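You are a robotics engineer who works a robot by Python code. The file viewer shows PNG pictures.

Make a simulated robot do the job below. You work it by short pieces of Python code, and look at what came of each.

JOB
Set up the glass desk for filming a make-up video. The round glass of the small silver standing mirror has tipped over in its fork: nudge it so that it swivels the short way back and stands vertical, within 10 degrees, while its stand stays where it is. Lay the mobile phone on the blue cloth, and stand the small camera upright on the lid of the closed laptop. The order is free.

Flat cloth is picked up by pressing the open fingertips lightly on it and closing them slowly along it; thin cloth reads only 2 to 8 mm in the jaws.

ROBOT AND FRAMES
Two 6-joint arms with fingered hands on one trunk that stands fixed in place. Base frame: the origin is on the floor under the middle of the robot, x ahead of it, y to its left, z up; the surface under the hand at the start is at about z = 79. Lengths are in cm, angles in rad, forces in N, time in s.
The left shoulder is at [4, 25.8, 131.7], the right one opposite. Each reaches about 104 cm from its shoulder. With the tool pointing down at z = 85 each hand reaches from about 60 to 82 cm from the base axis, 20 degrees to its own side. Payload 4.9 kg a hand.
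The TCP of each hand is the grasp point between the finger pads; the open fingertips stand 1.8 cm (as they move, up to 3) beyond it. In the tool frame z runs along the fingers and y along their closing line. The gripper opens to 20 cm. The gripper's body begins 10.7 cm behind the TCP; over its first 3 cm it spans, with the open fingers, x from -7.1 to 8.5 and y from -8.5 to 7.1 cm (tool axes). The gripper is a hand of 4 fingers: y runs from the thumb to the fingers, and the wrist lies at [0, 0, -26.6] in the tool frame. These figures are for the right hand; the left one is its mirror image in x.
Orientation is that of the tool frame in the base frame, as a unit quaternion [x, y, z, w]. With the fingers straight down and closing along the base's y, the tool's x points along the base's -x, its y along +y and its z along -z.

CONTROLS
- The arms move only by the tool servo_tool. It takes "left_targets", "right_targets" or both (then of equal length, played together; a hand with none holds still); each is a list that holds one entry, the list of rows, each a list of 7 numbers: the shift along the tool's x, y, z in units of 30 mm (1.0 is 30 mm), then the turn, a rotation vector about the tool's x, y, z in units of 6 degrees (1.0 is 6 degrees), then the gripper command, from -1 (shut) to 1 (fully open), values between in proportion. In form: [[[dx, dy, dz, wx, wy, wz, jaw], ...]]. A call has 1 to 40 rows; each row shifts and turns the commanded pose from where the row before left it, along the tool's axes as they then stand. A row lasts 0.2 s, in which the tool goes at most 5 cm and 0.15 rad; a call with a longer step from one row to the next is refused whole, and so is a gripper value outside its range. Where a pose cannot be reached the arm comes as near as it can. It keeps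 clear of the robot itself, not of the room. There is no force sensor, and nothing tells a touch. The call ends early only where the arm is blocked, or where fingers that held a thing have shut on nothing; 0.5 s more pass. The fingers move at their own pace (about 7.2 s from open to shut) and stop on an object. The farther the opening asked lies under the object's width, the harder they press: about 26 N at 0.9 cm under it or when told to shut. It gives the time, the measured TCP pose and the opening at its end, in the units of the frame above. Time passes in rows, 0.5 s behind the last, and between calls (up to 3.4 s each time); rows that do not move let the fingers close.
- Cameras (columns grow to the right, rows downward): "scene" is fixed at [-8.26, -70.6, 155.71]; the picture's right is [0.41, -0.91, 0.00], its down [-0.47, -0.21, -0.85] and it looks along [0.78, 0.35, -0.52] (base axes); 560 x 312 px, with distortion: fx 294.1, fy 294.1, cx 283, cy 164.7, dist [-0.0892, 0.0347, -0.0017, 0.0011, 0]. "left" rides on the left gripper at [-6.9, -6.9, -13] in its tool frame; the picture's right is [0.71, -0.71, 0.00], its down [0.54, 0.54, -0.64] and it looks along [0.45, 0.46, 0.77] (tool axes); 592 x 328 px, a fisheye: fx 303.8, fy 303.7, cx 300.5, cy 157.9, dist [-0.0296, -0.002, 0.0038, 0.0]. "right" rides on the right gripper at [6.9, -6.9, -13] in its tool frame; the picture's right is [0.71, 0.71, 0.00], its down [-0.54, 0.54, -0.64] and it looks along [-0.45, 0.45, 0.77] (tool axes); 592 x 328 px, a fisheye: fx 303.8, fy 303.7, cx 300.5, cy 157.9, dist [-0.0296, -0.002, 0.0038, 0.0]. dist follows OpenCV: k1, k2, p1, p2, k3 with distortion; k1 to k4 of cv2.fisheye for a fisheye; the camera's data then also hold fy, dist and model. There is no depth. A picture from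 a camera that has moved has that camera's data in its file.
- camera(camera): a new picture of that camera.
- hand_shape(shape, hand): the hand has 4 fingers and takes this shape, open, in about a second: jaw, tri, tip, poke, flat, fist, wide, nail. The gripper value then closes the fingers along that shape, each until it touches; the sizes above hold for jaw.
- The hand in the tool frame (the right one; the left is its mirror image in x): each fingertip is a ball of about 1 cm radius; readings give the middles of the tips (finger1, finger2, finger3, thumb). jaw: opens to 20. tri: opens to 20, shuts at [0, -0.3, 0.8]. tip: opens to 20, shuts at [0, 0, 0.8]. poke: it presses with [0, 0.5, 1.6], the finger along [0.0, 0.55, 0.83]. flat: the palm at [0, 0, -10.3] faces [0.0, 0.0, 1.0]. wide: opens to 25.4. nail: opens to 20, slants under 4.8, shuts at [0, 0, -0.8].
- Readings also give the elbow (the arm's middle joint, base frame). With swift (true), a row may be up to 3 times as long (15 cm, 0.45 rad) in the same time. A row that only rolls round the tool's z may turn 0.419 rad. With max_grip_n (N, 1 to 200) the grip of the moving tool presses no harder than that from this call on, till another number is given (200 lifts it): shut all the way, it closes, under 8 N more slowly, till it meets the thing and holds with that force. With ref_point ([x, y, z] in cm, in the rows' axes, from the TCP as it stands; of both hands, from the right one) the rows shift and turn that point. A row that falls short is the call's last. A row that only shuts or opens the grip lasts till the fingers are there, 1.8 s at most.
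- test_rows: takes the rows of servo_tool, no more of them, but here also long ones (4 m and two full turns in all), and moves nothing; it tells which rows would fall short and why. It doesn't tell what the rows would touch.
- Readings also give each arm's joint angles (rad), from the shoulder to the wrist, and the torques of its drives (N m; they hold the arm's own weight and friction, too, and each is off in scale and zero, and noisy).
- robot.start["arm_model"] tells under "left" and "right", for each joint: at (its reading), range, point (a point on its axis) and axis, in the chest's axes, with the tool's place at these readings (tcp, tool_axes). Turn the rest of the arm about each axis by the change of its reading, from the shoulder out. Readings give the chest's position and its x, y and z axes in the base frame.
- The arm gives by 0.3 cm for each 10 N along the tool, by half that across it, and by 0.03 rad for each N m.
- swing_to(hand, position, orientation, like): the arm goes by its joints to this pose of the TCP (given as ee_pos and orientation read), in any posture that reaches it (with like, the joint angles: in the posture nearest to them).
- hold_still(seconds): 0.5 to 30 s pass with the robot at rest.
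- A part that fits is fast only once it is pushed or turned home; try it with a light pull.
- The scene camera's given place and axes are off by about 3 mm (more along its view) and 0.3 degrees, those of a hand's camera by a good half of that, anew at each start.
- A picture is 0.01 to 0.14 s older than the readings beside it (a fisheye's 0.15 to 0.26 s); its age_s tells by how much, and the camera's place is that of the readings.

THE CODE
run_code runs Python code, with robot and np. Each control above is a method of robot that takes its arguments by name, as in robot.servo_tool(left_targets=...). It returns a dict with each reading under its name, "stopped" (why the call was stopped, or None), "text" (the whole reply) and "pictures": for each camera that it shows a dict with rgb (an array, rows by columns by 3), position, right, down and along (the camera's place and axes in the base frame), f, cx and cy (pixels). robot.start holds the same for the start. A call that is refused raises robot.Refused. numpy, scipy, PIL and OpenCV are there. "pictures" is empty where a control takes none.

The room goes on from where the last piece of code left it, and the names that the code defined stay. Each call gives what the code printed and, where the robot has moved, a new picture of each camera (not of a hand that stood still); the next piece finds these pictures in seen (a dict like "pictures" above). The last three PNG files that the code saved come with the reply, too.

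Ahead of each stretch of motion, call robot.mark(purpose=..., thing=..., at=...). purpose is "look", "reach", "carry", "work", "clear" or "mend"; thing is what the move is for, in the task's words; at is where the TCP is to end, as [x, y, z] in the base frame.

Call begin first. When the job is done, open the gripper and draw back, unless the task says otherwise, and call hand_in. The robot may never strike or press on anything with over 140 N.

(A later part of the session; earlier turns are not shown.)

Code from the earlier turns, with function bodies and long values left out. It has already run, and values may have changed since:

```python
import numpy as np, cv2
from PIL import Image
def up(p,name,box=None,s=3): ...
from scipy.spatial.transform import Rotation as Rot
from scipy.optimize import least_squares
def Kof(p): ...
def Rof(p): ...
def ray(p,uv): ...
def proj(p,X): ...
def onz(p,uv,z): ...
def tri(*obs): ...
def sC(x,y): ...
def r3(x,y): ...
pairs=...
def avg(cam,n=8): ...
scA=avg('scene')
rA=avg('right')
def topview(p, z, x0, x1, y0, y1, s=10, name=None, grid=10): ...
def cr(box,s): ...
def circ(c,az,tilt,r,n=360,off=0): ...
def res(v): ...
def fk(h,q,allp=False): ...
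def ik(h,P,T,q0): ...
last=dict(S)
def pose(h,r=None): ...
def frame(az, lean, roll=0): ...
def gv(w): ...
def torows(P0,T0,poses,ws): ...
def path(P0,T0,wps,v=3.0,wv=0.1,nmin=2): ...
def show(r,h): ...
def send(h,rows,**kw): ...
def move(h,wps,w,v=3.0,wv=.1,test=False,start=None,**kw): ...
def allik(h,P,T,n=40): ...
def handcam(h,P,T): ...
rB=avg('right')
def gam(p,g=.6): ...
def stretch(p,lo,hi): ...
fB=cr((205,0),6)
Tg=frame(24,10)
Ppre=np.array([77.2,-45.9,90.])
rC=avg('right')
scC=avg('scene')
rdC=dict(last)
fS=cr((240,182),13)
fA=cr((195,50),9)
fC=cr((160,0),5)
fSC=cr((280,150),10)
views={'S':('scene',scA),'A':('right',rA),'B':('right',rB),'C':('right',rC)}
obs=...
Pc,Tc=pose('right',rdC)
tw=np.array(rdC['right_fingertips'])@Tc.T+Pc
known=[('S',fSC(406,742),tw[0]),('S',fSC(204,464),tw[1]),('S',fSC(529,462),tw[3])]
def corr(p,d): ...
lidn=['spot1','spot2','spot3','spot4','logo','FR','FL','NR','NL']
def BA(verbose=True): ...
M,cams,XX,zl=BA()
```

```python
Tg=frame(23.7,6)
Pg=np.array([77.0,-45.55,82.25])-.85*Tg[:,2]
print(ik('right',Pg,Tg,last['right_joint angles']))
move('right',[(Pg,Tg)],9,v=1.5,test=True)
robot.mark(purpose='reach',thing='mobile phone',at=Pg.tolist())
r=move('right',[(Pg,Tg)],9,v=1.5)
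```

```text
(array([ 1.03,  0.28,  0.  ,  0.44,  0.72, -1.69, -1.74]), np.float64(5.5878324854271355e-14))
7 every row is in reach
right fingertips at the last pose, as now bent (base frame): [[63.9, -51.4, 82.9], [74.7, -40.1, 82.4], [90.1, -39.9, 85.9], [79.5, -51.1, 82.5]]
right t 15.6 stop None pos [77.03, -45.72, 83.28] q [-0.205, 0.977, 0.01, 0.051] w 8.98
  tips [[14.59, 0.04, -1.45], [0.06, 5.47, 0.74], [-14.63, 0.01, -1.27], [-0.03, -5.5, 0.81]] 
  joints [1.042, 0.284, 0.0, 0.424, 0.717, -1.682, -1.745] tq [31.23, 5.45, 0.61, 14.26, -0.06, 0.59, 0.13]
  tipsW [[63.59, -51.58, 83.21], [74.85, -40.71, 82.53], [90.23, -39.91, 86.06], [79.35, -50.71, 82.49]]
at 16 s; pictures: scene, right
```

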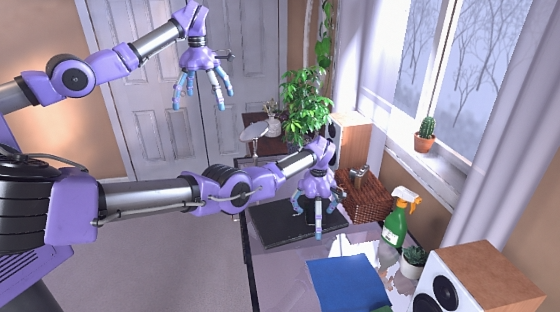

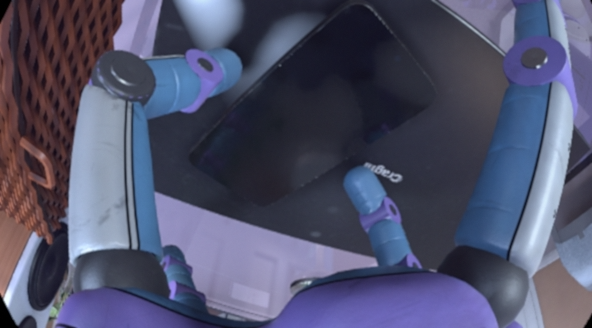

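```python
rD=avg('right');rdD=dict(last)
up(stretch(rD,10,130),'a.png',box=(140,0,490,260),s=5)
topview(stretch(corr(rD,M['right']),15,120),zl+.9,65,90,-57,-32,30,'b.png',5)
print(proj(corr(rD,M['right']),np.array([XX[k] for k in ['spot1','spot2','spot3','pcam']])))
```

```text
[[316.23 234.34]
 [333.01 210.  ]
 [514.62  79.75]
 [398.2   59.7 ]]
at 16 s; pictures: a.png, b.png
```

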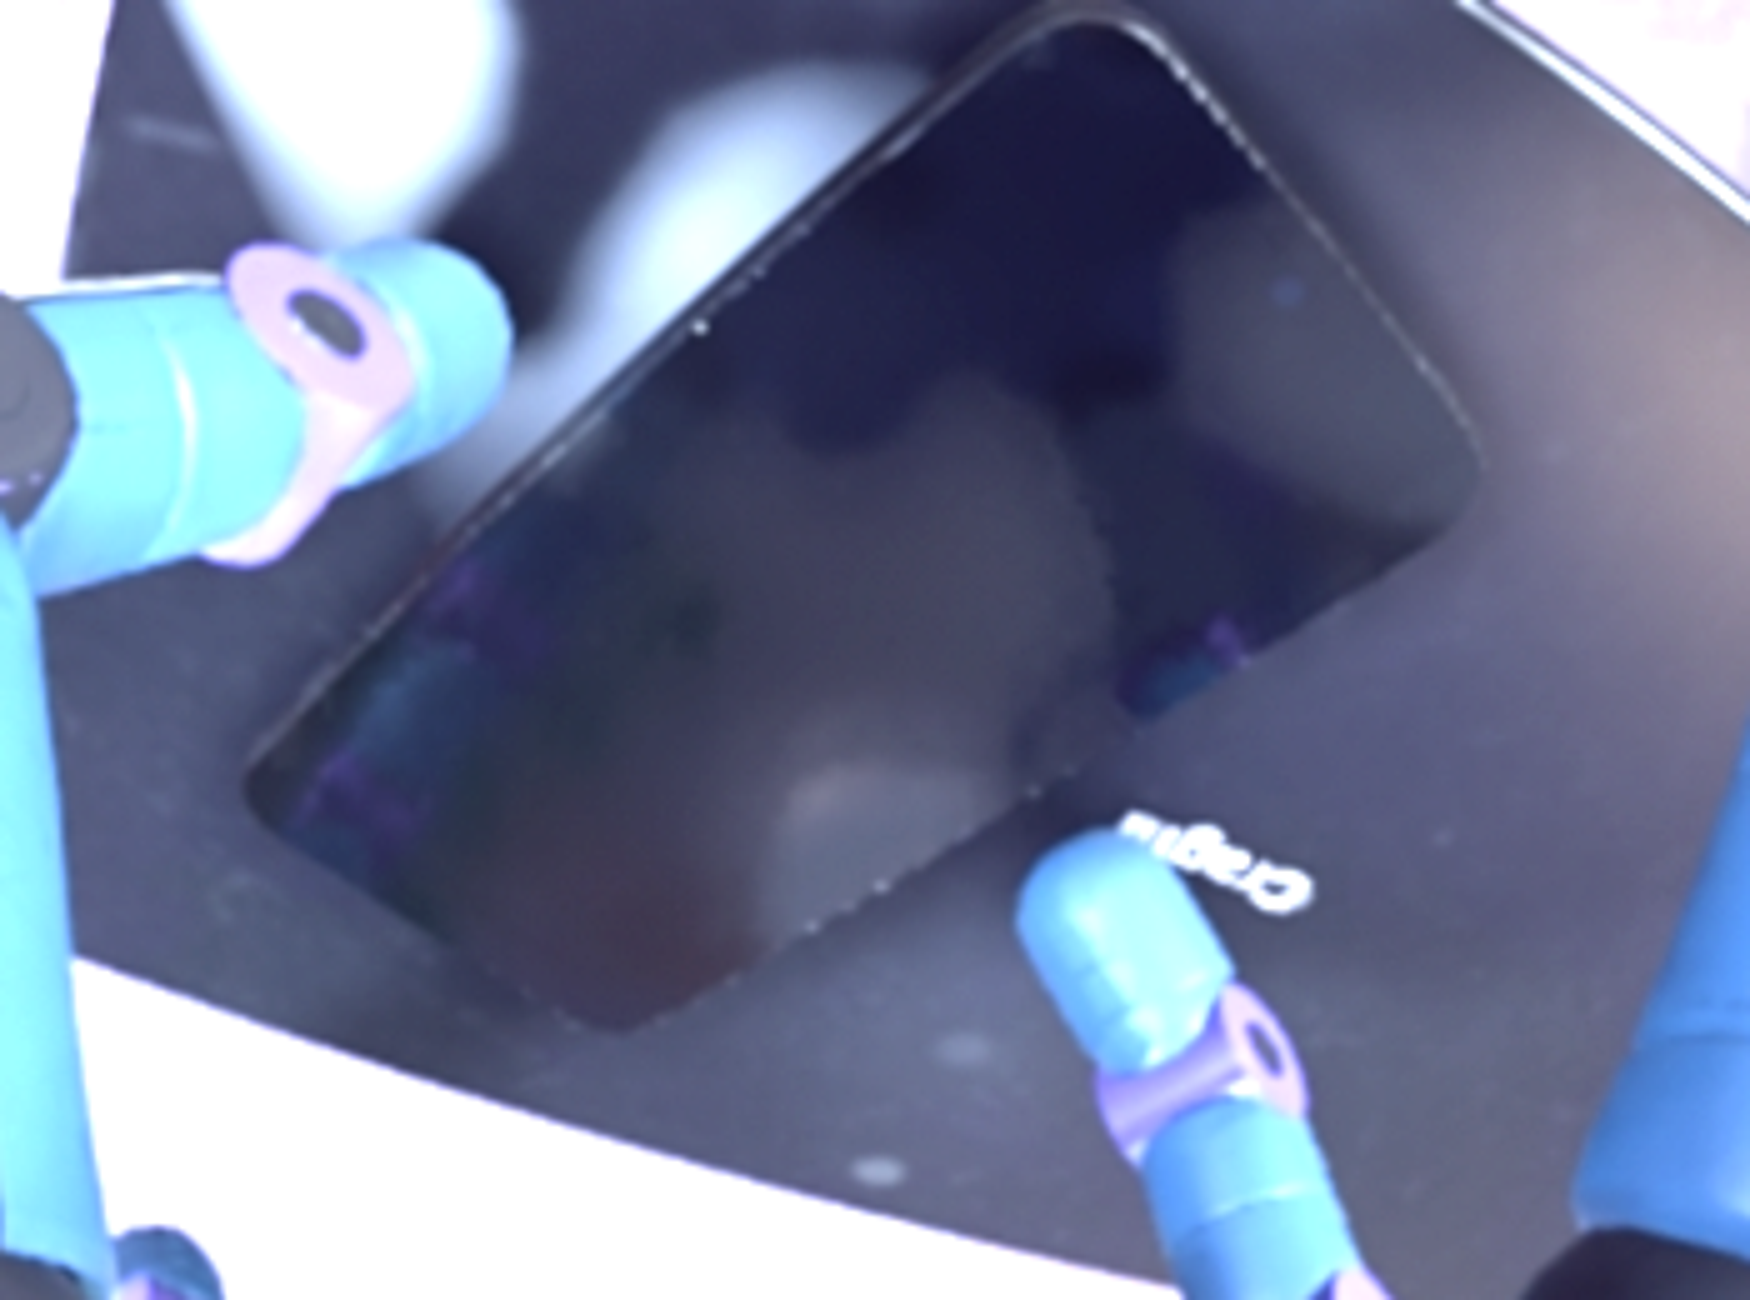

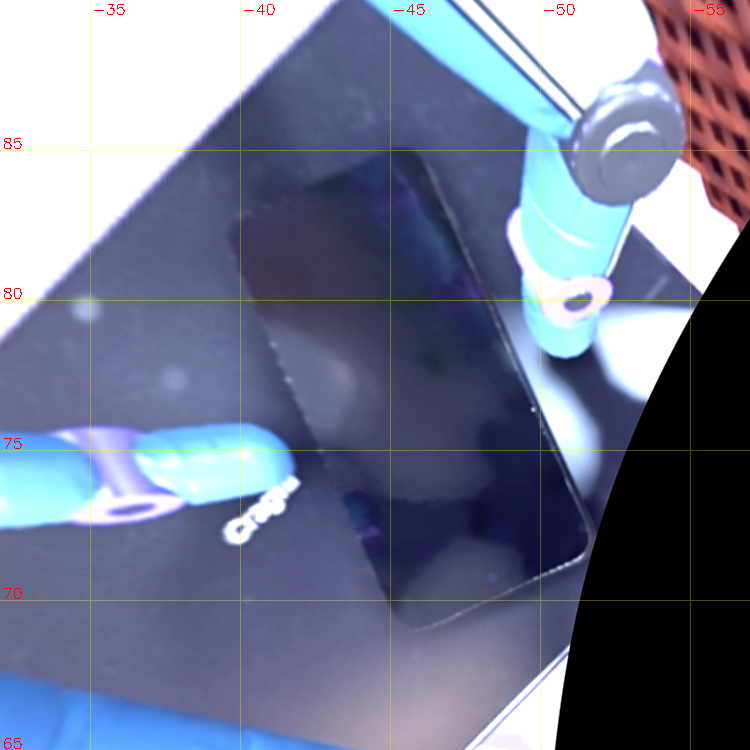

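```python
fD=cr((140,0),5)
views['D']=('right',rD);obs['spot1']['D']=fD(878,1171);obs['spot2']['D']=fD(963,1049);obs['pcam']['D']=fD(1287,291)
M,cams,XX,zl=BA(False);print(XX['pcam'])
P0,T0=pose('right')
robot.mark(purpose='reach',thing='mobile phone',at=(P0+[0,0,-.3]).tolist())
rows=torows(P0,T0,[(P0+[0,0,-.15],T0),(P0+[0,0,-.3],T0)],[8.6,8.2])+[[0]*6+[-1]]*2
r=send('right',rows,max_grip_n=15)
```

```text
cost 13.916316178291437 54 lid 81.16131672499252 0.13939635187337723 {'scene': array([ 0.04, -0.08,  0.37,  0.19,  0.22,  0.04]), 'right': array([ 0.25, -0.06, -0.05, -0.1 ,  0.04, -0.05]), 'left': array([ 0., -0.,  0.,  0., -0.,  0.])}
[ 70.77 -48.36  82.12]
right t 17.1 stop stopped in row 2 (right hand): the held thing left the tool; the commanded pose is now the measured one pos [77.06, -45.59, 83.33] q [-0.206, 0.977, 0.011, 0.051] w 8.4
  tips [[14.55, 0.0, -1.26], [0.03, 5.4, 0.84], [-14.47, -0.02, -1.29], [-0.01, -5.26, 0.92]] 
  joints [1.051, 0.283, 0.0, 0.408, 0.716, -1.677, -1.749] tq [30.16, 5.57, 0.46, 13.13, 0.06, 0.47, 0.06]
  tipsW [[63.7, -51.49, 83.07], [74.93, -40.63, 82.49], [90.11, -39.85, 86.12], [79.28, -50.36, 82.41]]
at 17 s; pictures: scene, right
```

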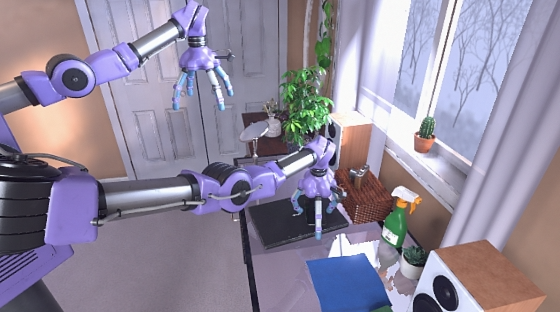

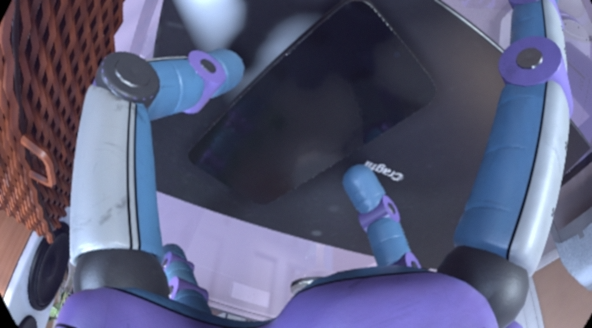

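```python
P0,T0=pose('right')
rows=torows(P0,T0,[(P0+[0,0,-.2],T0)],[0])+[[0]*6+[-1]]*2
r=send('right',rows,max_grip_n=15)
```

```text
right t 18.2 stop None pos [77.06, -45.48, 83.23] q [-0.206, 0.977, 0.012, 0.05] w 7.18
  tips [[14.55, 0.0, -1.26], [-0.06, 4.35, 0.76], [-14.47, -0.02, -1.29], [-0.06, -4.7, 0.79]] 
  joints [1.059, 0.283, 0.0, 0.391, 0.71, -1.665, -1.756] tq [29.55, 7.51, 1.34, 12.52, -0.64, 0.53, -0.02]
  tipsW [[63.7, -51.38, 82.99], [75.43, -41.44, 82.49], [90.12, -39.75, 86.0], [79.09, -49.72, 82.44]]
at 18 s; pictures: scene, right
```

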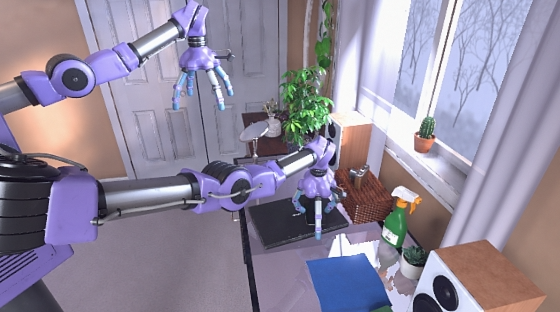

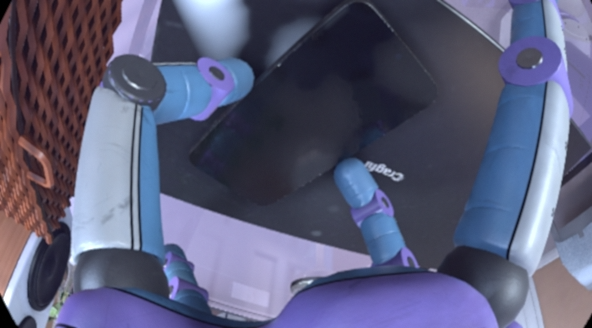

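```python
cS=cams['S']
for k in ['clothFL','clothFR']:
    a,b=pairs[k];print(k,*tri((cS,sC(*a)),(cams['A'],r3(*b))))
for uv in [(515,968),(866,920),(1030,1235),(610,1270),(900,1268),(1005,1235)]: print(uv,onz(cS,sC(*uv),79.2))
print('speaker top',[onz(cS,r3(*uv),106).round(1) for uv in [(1295,752),(1460,720),(1640,888)]])
P0,T0=pose('right');Pgr,Tgr=P0.copy(),T0.copy()
robot.mark(purpose='carry',thing='mobile phone',at=(P0+[-.3,0,3]).tolist())
r=move('right',[(P0+[-.3,0,3],T0)],0,v=.9)
topview(cS,79.2,25,90,-100,-35,12,'a.png',5);
```

```text
clothFL [ 55.13 -50.34  78.83] [array([-0., -0.]), array([-0.,  0.])]
clothFR [ 66.57 -67.36  78.59] [array([-0.2,  0. ]), array([-0.2,  0.1])]
(515, 968) [ 54.82 -50.44  79.2 ]
(866, 920) [ 66.02 -67.42  79.2 ]
(1030, 1235) [ 49.36 -78.66  79.2 ]
(610, 1270) [ 39.76 -60.84  79.2 ]
(900, 1268) [ 45.22 -73.25  79.2 ]
(1005, 1235) [ 48.9  -77.55  79.2 ]
speaker top [array([ 46.8, -82.4, 106. ]), array([ 55.5, -94.6, 106. ]), array([  43.1, -103.6,  106. ])]
right t 19.6 stop stopped in row 6 (right hand): the held thing left the tool; the commanded pose is now the measured one pos [76.86, -45.76, 85.79] q [-0.206, 0.977, 0.011, 0.051] w 4.97
  tips [[14.37, 0.08, -1.07], [0.05, 3.09, 0.73], [-14.31, -0.08, -1.13], [0.01, -3.68, 0.78]] 
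  joints [0.998, 0.291, 0.0, 0.562, 0.785, -1.808, -1.669] tq [31.56, 7.36, 0.81, 14.1, 0.01, 0.46, 0.09]
  tipsW [[63.65, -51.5, 85.36], [75.64, -42.92, 85.06], [89.81, -40.14, 88.41], [78.41, -49.1, 85.01]]
at 20 s; pictures: scene, right, a.png
```

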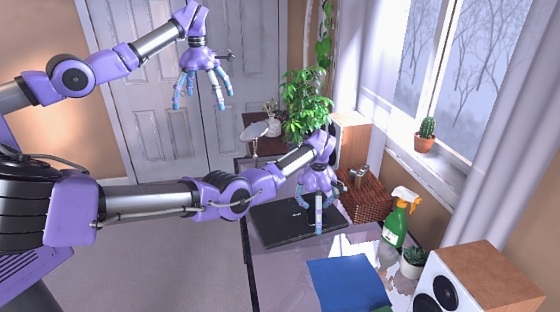

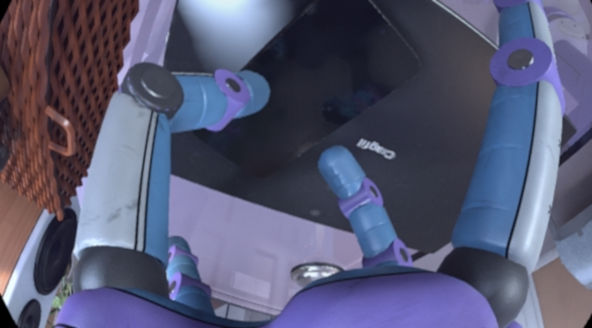

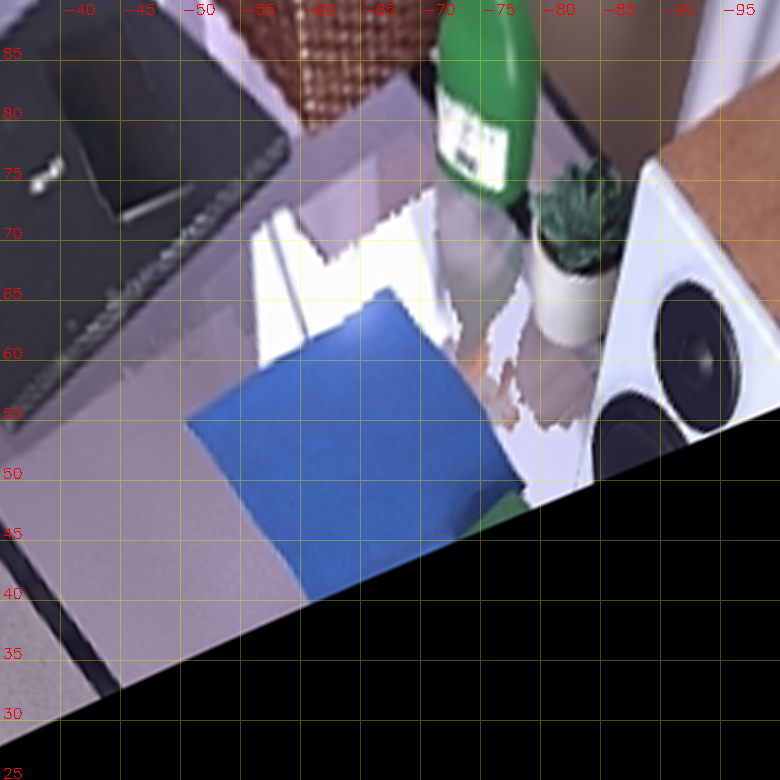

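```python
rE=avg('right');rdE=dict(last)
print(r['text']);print(r['pictures'].keys())
up(stretch(rE,10,100),'a.png',box=(140,0,490,260),s=5)
topview(stretch(corr(rE,M['right']),10,100),zl+.9,65,90,-57,-32,30,'b.png',5)
cE=corr(rE,M['right'])
print(proj(cE,np.array([XX[k] for k in ['spot1','spot2','spot3','pcam','logo']])))
# draw tip balls on picture D
def drawballs(p,rd,h,box,s,rad=.95,lo=10,hi=200):
    P,T=pose(h,rd);tw=np.array(rd[h+'_fingertips'])@T.T+P
    im=np.array(Image.fromarray(stretch(p,lo,hi)['rgb']).crop(box).resize(((box[2]-box[0])*s,(box[3]-box[1])*s),Image.BICUBIC))
    for c in tw:
        d=c-p['position'];d/=np.linalg.norm(d);a=np.cross(d,[0,0,1]);a/=np.linalg.norm(a);b=np.cross(d,a);t=np.linspace(0,6.29,40)
        uv=proj(p,c+rad*(np.outer(np.cos(t),a)+np.outer(np.sin(t),b)))
        cv2.polylines(im,[((uv-box[:2]+.5)*s-.5).round().astype(np.int32)],False,(255,0,0),1)
    return im
Image.fromarray(drawballs(cams['D'],rdD,'right',(140,0,490,260),5)).save('c.png')
```

```text
time_s: 19.6
left_ee_pos: [73.61, -2.79, 122.15]
left_orientation: [0.196, 0.981, 0.0, 0.0]
left_grip_width: 19.99
left_shape: jaw
left_fingertips: [[-10.95, 0.06, 0.81], [-0.05, 10.96, 0.84], [10.95, 0.0, 0.78], [-0.02, -10.97, 0.82]]
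left_joint angles: [1.634, -0.384, 0.0, 0.316, 2.155, 2.536, -2.585]
left_joint torques: [31.4, 0.74, -0.78, 11.81, -0.18, 0.36, -0.08]
left_elbow: [38.27, 12.06, 136.92]
right_ee_pos: [76.86, -45.76, 85.79]
right_orientation: [-0.206, 0.977, 0.011, 0.051]
right_grip_width: 4.97
right_shape: tip
right_fingertips: [[14.37, 0.08, -1.07], [0.05, 3.09, 0.73], [-14.31, -0.08, -1.13], [0.01, -3.68, 0.78]]
right_joint angles: [0.998, 0.291, 0.0, 0.562, 0.785, -1.808, -1.669]
right_joint torques: [31.56, 7.36, 0.81, 14.1, 0.01, 0.46, 0.09]
right_elbow: [36.0, -36.67, 115.23]
right joints allow a turn about the tool's z of: [4.538, -1.222]
chest position: [0.02, -0.0, 131.68]
chest axes: [[1.0, 0.0, 0.0], [0.0, 1.0, 0.0], [0.0, 0.0, 1.0]]
stopped in row 6 (right hand): the held thing left the tool; the commanded pose is now the measured one
dict_keys([])
[[315.46 212.15]
 [331.16 186.71]
 [494.84  61.91]
 [386.17  41.94]
 [375.89 148.99]]
at 21 s; pictures: a.png, b.png, c.png
```

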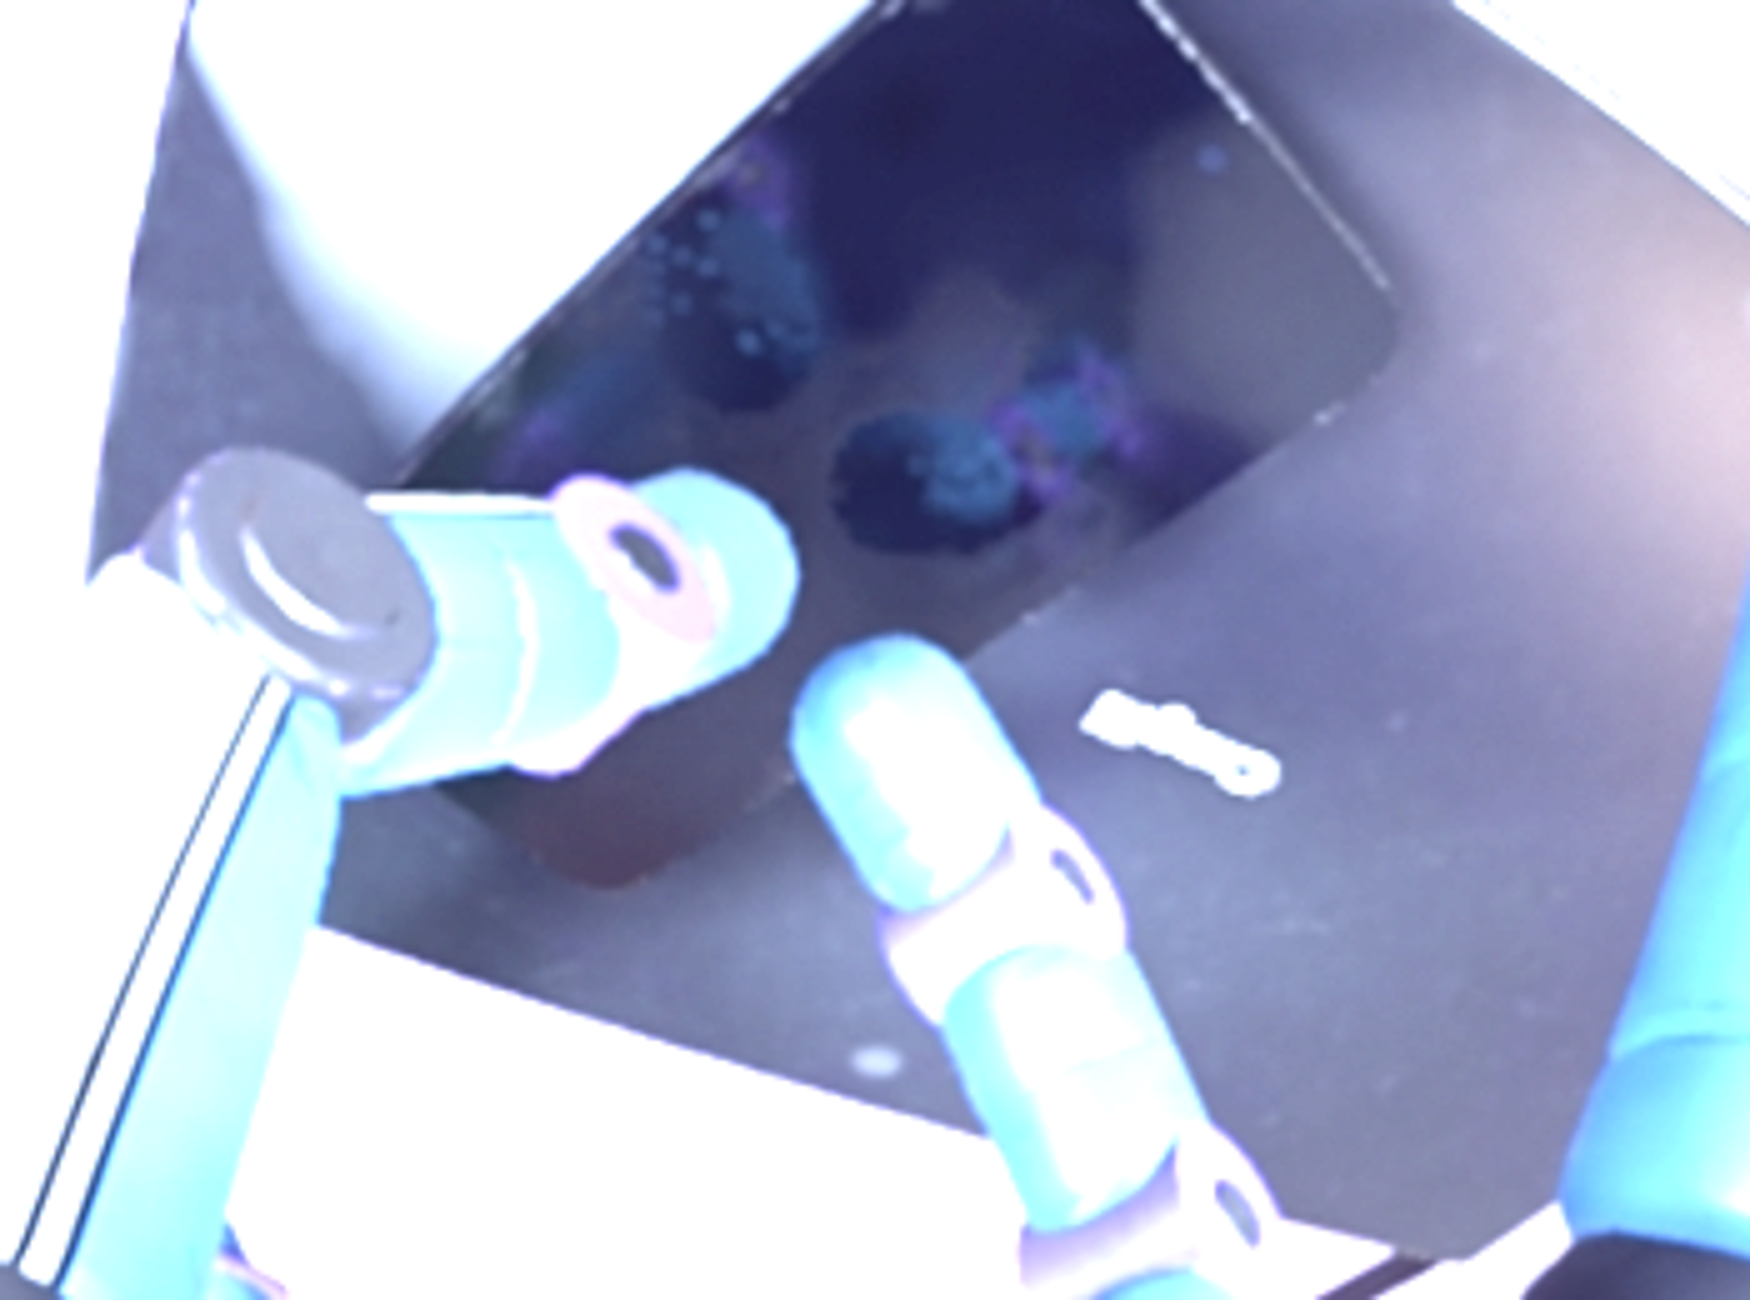

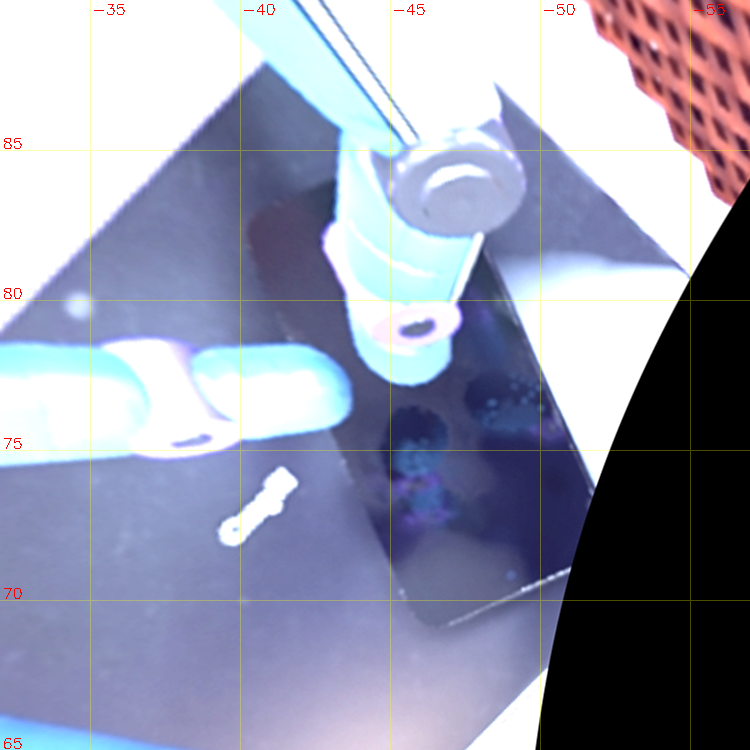

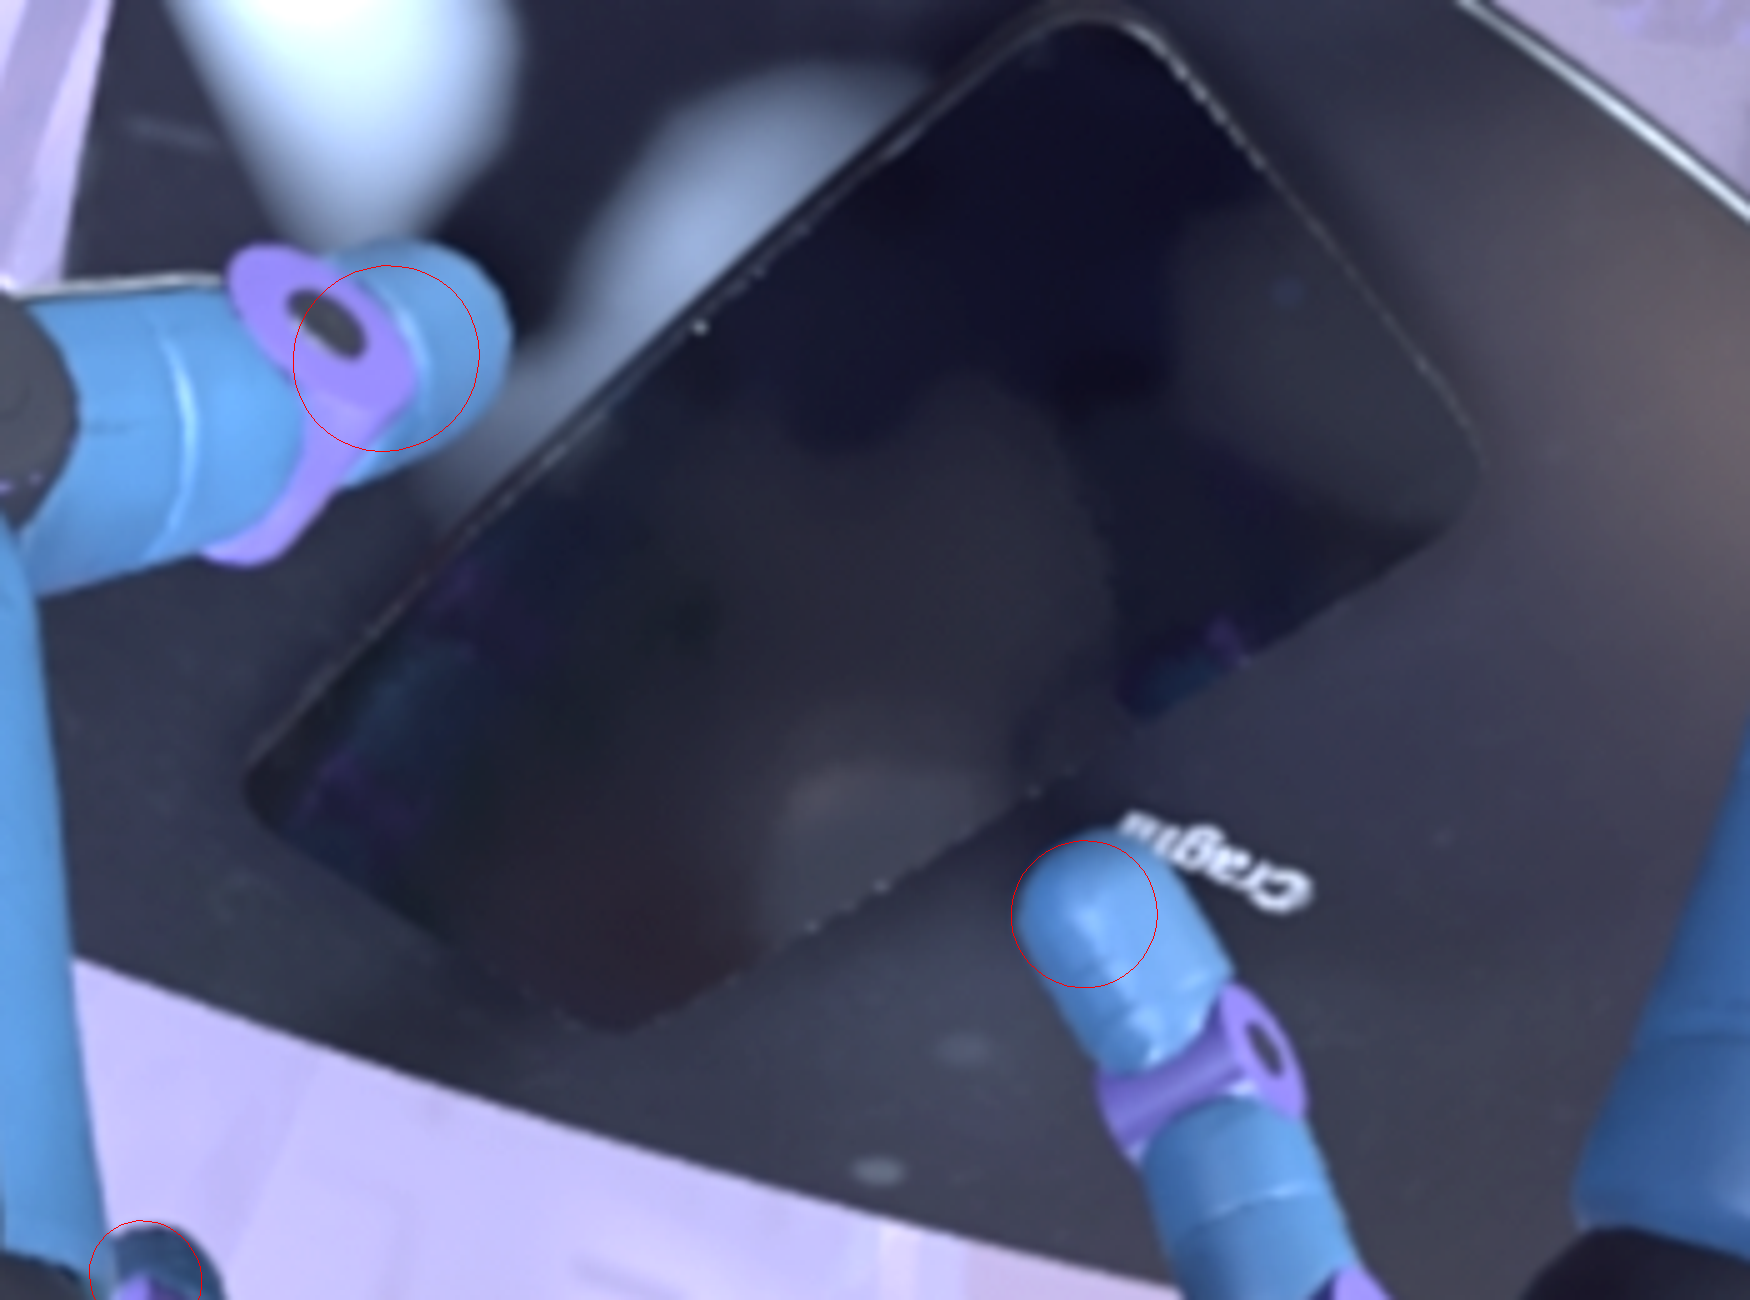

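```python
r=robot.camera(camera='scene');print({k:v for k,v in r.items() if k.startswith('right')})
P0,T0=pose('right')
Pg=np.array([77.1,-46.2,83.38]);Tg=frame(23.7,6)
robot.mark(purpose='mend',thing='mobile phone',at=Pg.tolist())
Pa=Pg+[0,0,1.6]
ps=[(P0+(Pa-P0)*(i+1)/15,Tg) for i in range(15)]+[(Pg+[0,0,z],Tg) for z in (1.1,.6,.2,0)]
r=send('right',torows(P0,T0,ps,[8.4]*len(ps)),max_grip_n=15)
```

```text
{}
right t 25.0 stop None pos [77.13, -45.98, 83.43] q [-0.205, 0.977, 0.012, 0.051] w 8.35
  tips [[14.61, 0.0, -1.27], [-0.01, 5.22, 0.86], [-14.31, -0.08, -1.13], [-0.01, -5.15, 0.82]] 
  joints [1.065, 0.288, 0.0, 0.382, 0.707, -1.66, -1.763] tq [31.3, 5.82, 0.39, 14.69, -0.09, 0.45, 0.14]
  tipsW [[63.7, -51.87, 83.16], [75.12, -41.16, 82.59], [90.09, -40.38, 86.05], [79.29, -50.65, 82.6]]
at 25 s; pictures: scene, right
```

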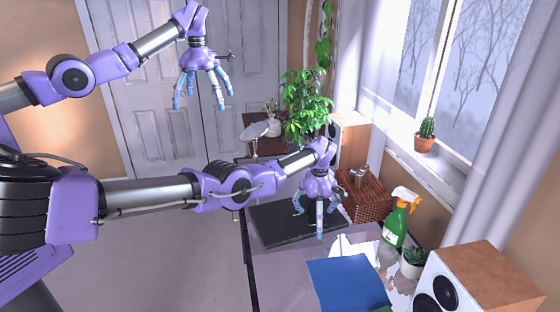

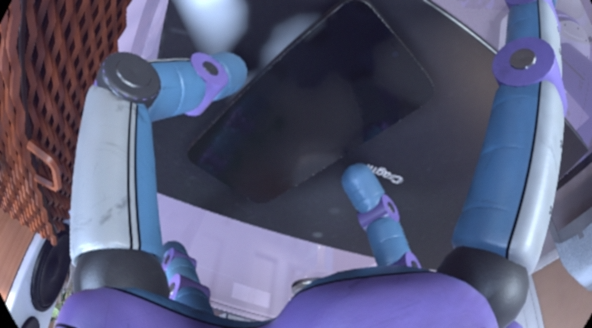

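```python
P0,T0=pose('right')
rows=torows(P0,T0,[(P0+[0.05,-.15,-.08],T0)],[6.2])+[[0]*6+[gv(6.2)]]*4
r=send('right',rows,max_grip_n=8)
rF=avg('right',3);rdF=dict(last)
up(stretch(rF,10,130),'a.png',box=(140,0,490,260),s=4)
```

```text
right t 26.5 stop None pos [77.05, -46.18, 83.41] q [-0.205, 0.977, 0.011, 0.051] w 7.08
  tips [[13.6, 0.02, -0.52], [0.01, 4.22, 0.67], [-13.67, 0.04, -0.48], [0.04, -4.4, 0.79]] 
  joints [1.07, 0.288, 0.0, 0.372, 0.702, -1.653, -1.77] tq [31.89, 6.6, 0.51, 14.41, -0.11, 0.6, 0.18]
  tipsW [[64.61, -51.62, 82.51], [75.41, -42.29, 82.75], [89.44, -40.7, 85.31], [78.86, -50.19, 82.62]]
at 27 s; pictures: scene, right, a.png
```

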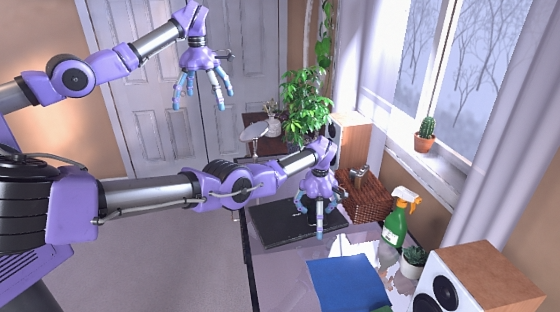

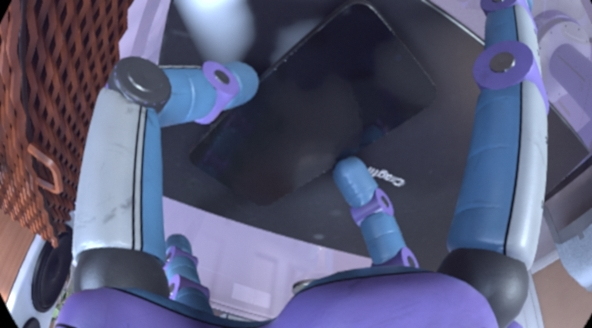

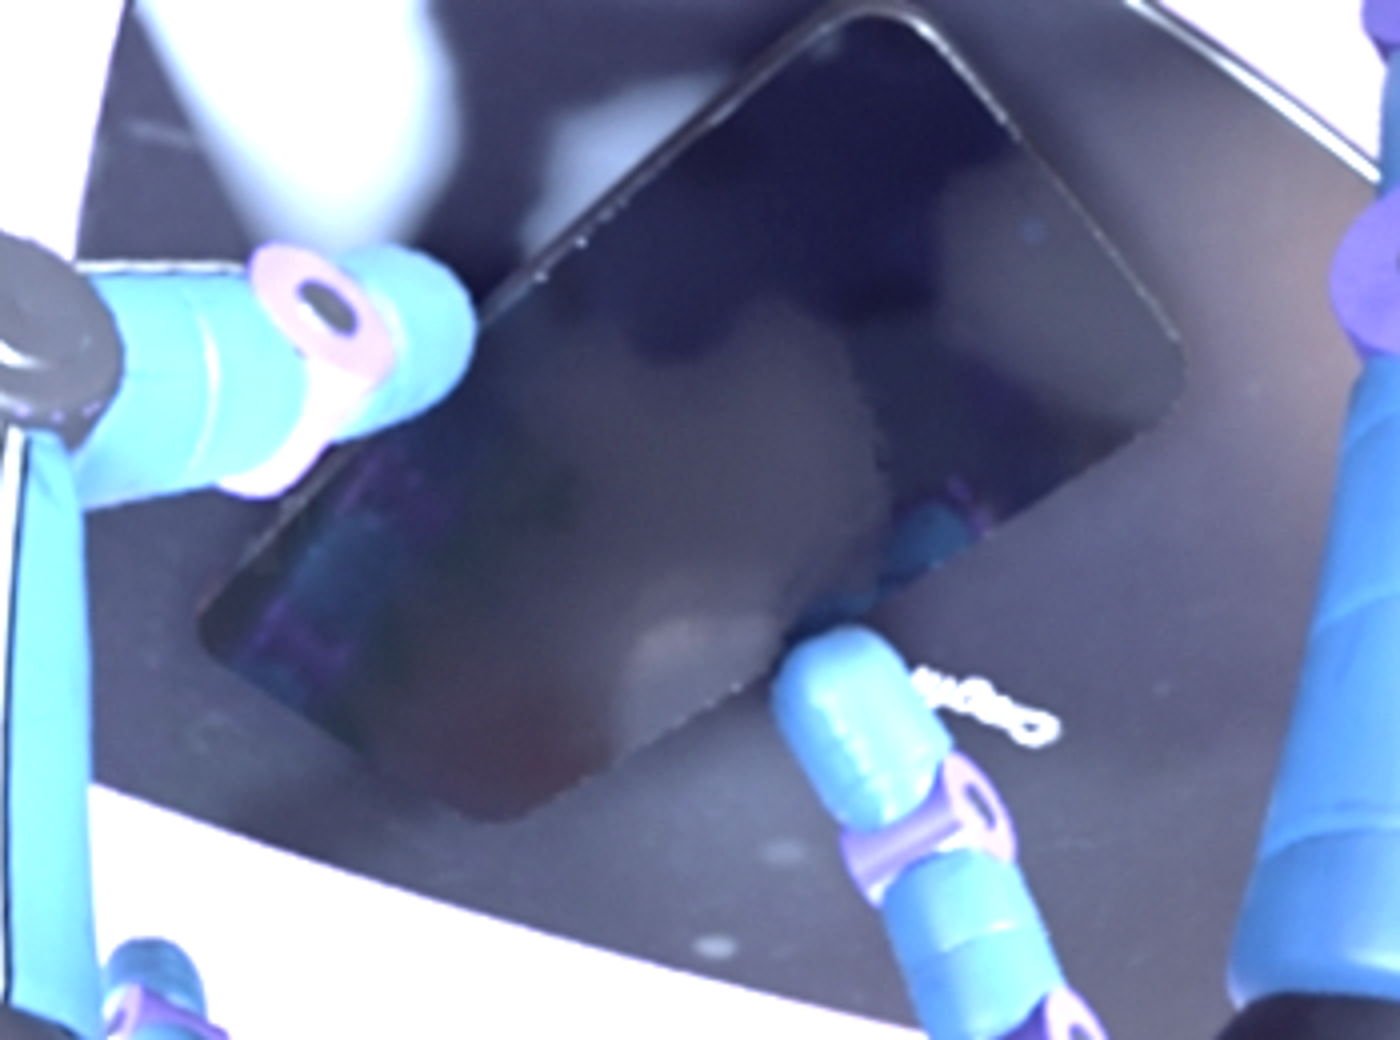

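```python
P0,T0=pose('right')
Tk=frame(0,6);Pk=np.array([56.65,-36.05,83.25])
Pm=P0+(Pk-P0)*.25;Pm[2]=P0[2]-.1;Tm=frame(23.7*.75,6)
move('right',[(Pm,Tm),(Pk,Tk)],6.2,v=1.2,test=True)
robot.mark(purpose='carry',thing='mobile phone',at=Pk.tolist())
r=move('right',[(Pm,Tm)],6.2,v=.9)
```

```text
21 every row is in reach
right fingertips at the last pose, as now bent (base frame): [[43.2, -36.1, 82.2], [56.8, -31.8, 82.4], [70.3, -36.1, 85.1], [56.8, -40.5, 82.4]]
right t 28.6 stop None pos [72.09, -43.67, 83.49] q [-0.156, 0.986, 0.007, 0.054] w 6.91
  tips [[12.93, 0.04, -0.13], [-0.03, 4.16, 0.74], [-13.02, -0.02, -0.08], [0.04, -4.4, 0.79]] 
  joints [0.733, 0.304, 0.0, 0.96, 0.922, -1.972, -1.407] tq [26.62, 6.42, 0.29, 11.95, 0.23, 0.28, 0.1]
  tipsW [[59.84, -47.61, 82.21], [70.91, -39.68, 82.74], [84.4, -39.69, 84.99], [73.49, -47.84, 82.71]]
at 29 s; pictures: scene, right
```

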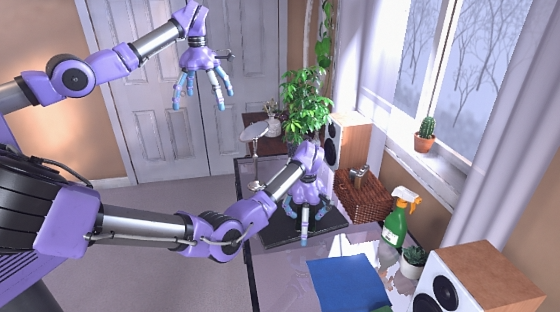

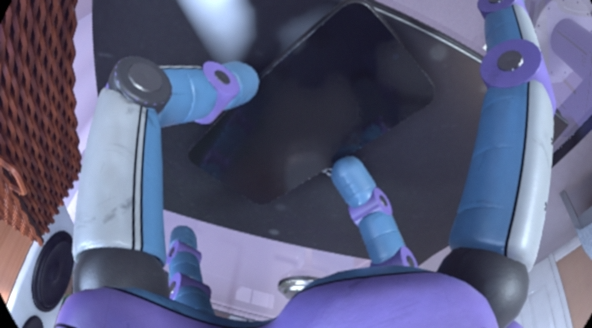

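```python
def marks(p,pts,name,box=None,s=3,lo=0,hi=255,lines=None):
    box=box or (0,0,p['rgb'].shape[1],p['rgb'].shape[0])
    im=np.array(Image.fromarray(stretch(p,lo,hi)['rgb']).crop(box).resize(((box[2]-box[0])*s,(box[3]-box[1])*s),Image.BICUBIC))
    f=lambda X:((proj(p,np.array(X,float))-box[:2]+.5)*s-.5).round().astype(np.int32)
    if len(pts):
        for u in f(pts): cv2.circle(im,tuple(map(int,u)),5,(255,0,0),1)
    for L in lines or []: cv2.polylines(im,[f(L)],False,(0,255,0),1)
    Image.fromarray(im).save(name)
lp=[XX[k] for k in lidn]
cG=corr(seen['right'],M['right'])
marks(cG,lp,'a.png',lo=10,hi=150)
marks(corr(seen['scene'],M['scene']),lp,'b.png',box=(230,160,370,270),s=8)
```

```text
at 29 s; pictures: a.png, b.png
```

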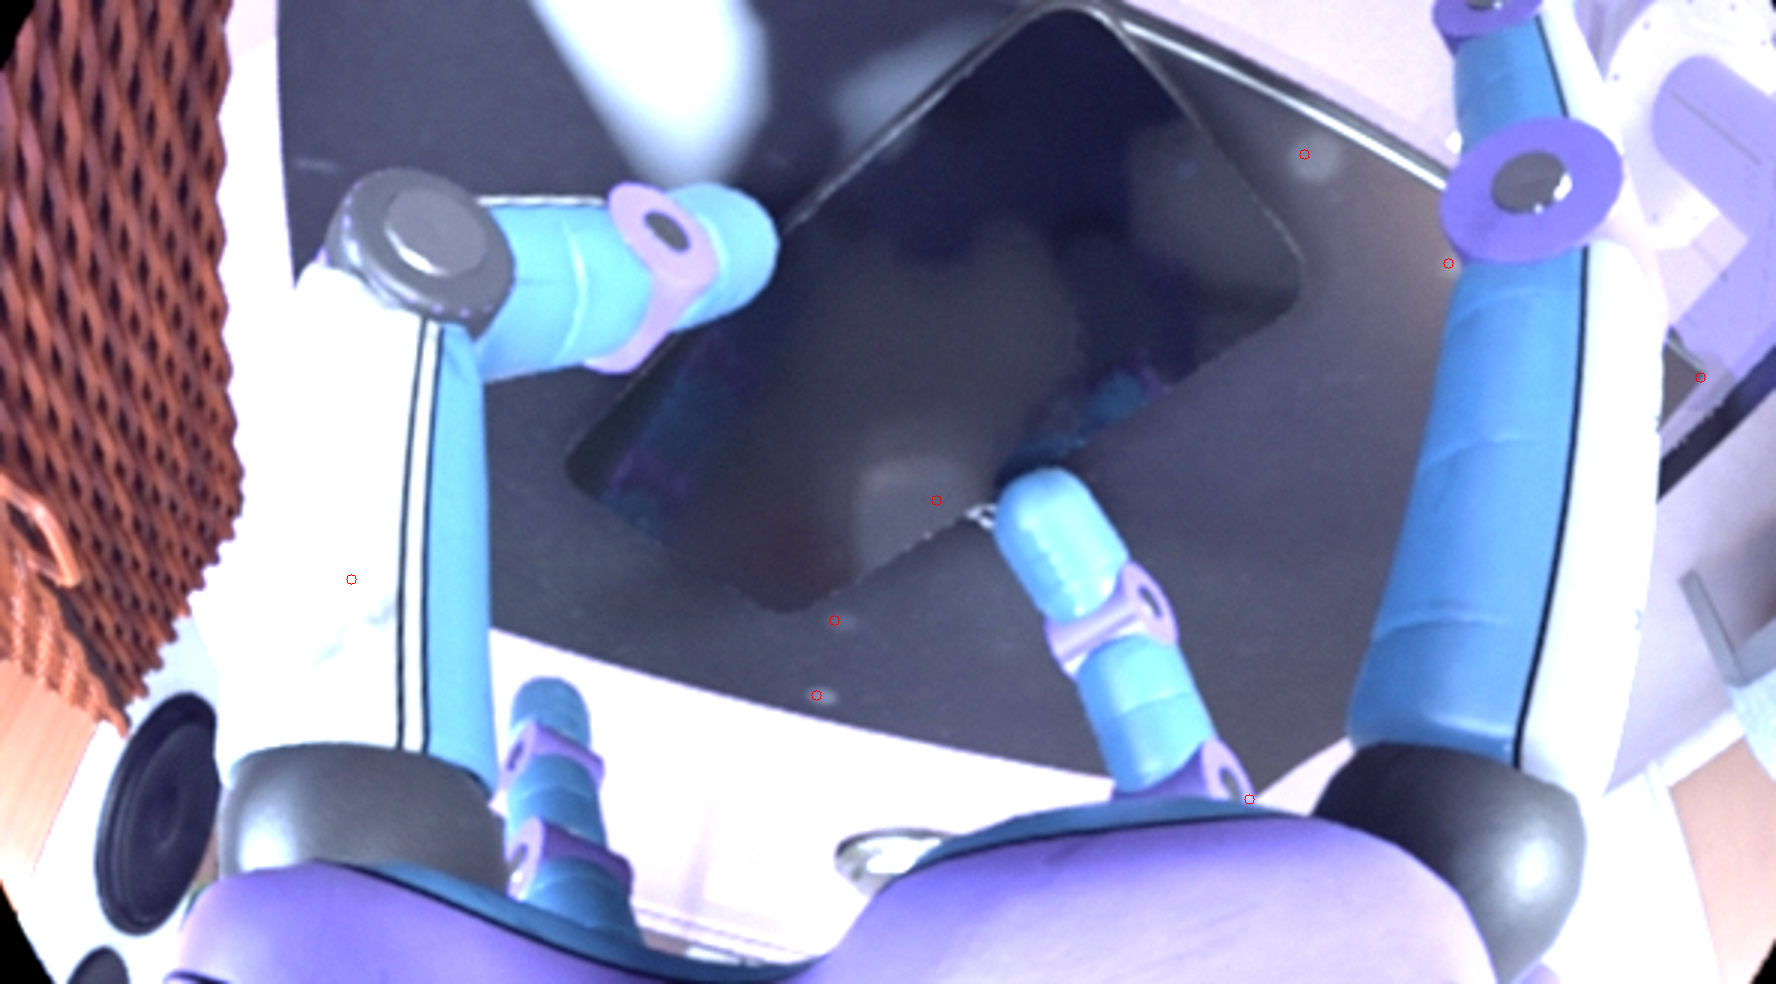

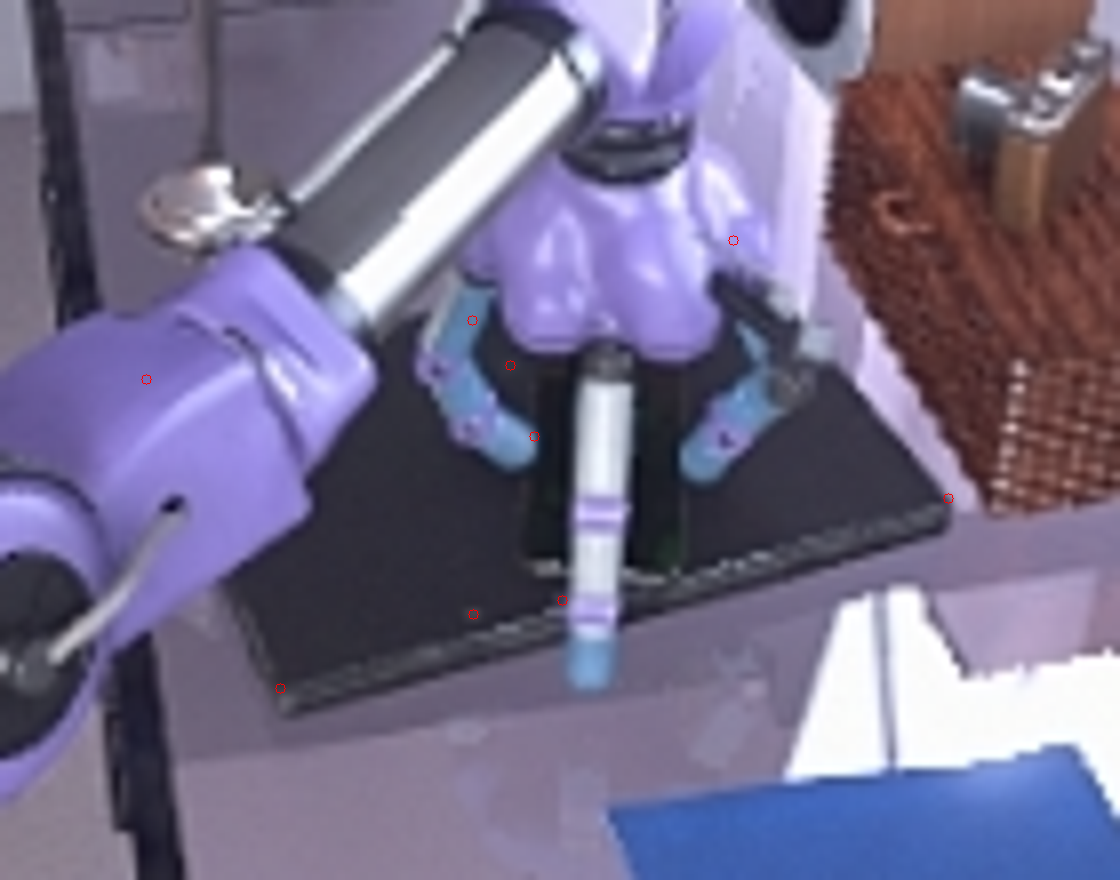

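```python
P0,T0=pose('right')
Pk=np.array([56.75,-36.0,P0[2]+.03])
r=move('right',[(Pk,Tk)],6.2,v=1.3)
rH=avg('right',3);rdH=dict(last);cH=corr(rH,M['right'])
lapO=np.array([XX[k] for k in ['NL','FL','FR','NR','NL']])
def dens(L,n=30): return np.vstack([np.linspace(L[i],L[i+1],n) for i in range(len(L)-1)])
marks(cH,lp,'a.png',lo=10,hi=220,lines=[dens(lapO)])
topview(stretch(cH,10,160),zl+.9,44,69,-49,-24,30,'b.png',5);
```

```text
right t 32.2 stop None pos [56.77, -35.96, 83.41] q [0.0, 0.999, 0.001, 0.053] w 6.92
  tips [[12.93, 0.04, -0.13], [-0.03, 4.16, 0.74], [-12.93, 0.0, -0.07], [-0.06, -4.19, 0.7]] 
  joints [0.248, 0.297, 0.0, 1.714, 1.178, -2.346, -0.654] tq [15.73, 6.55, 0.52, 12.41, 0.15, 0.35, 0.18]
  tipsW [[43.9, -35.92, 82.17], [56.88, -31.8, 82.69], [69.62, -35.96, 84.85], [56.9, -40.15, 82.71]]
at 32 s; pictures: scene, right, a.png, b.png
```

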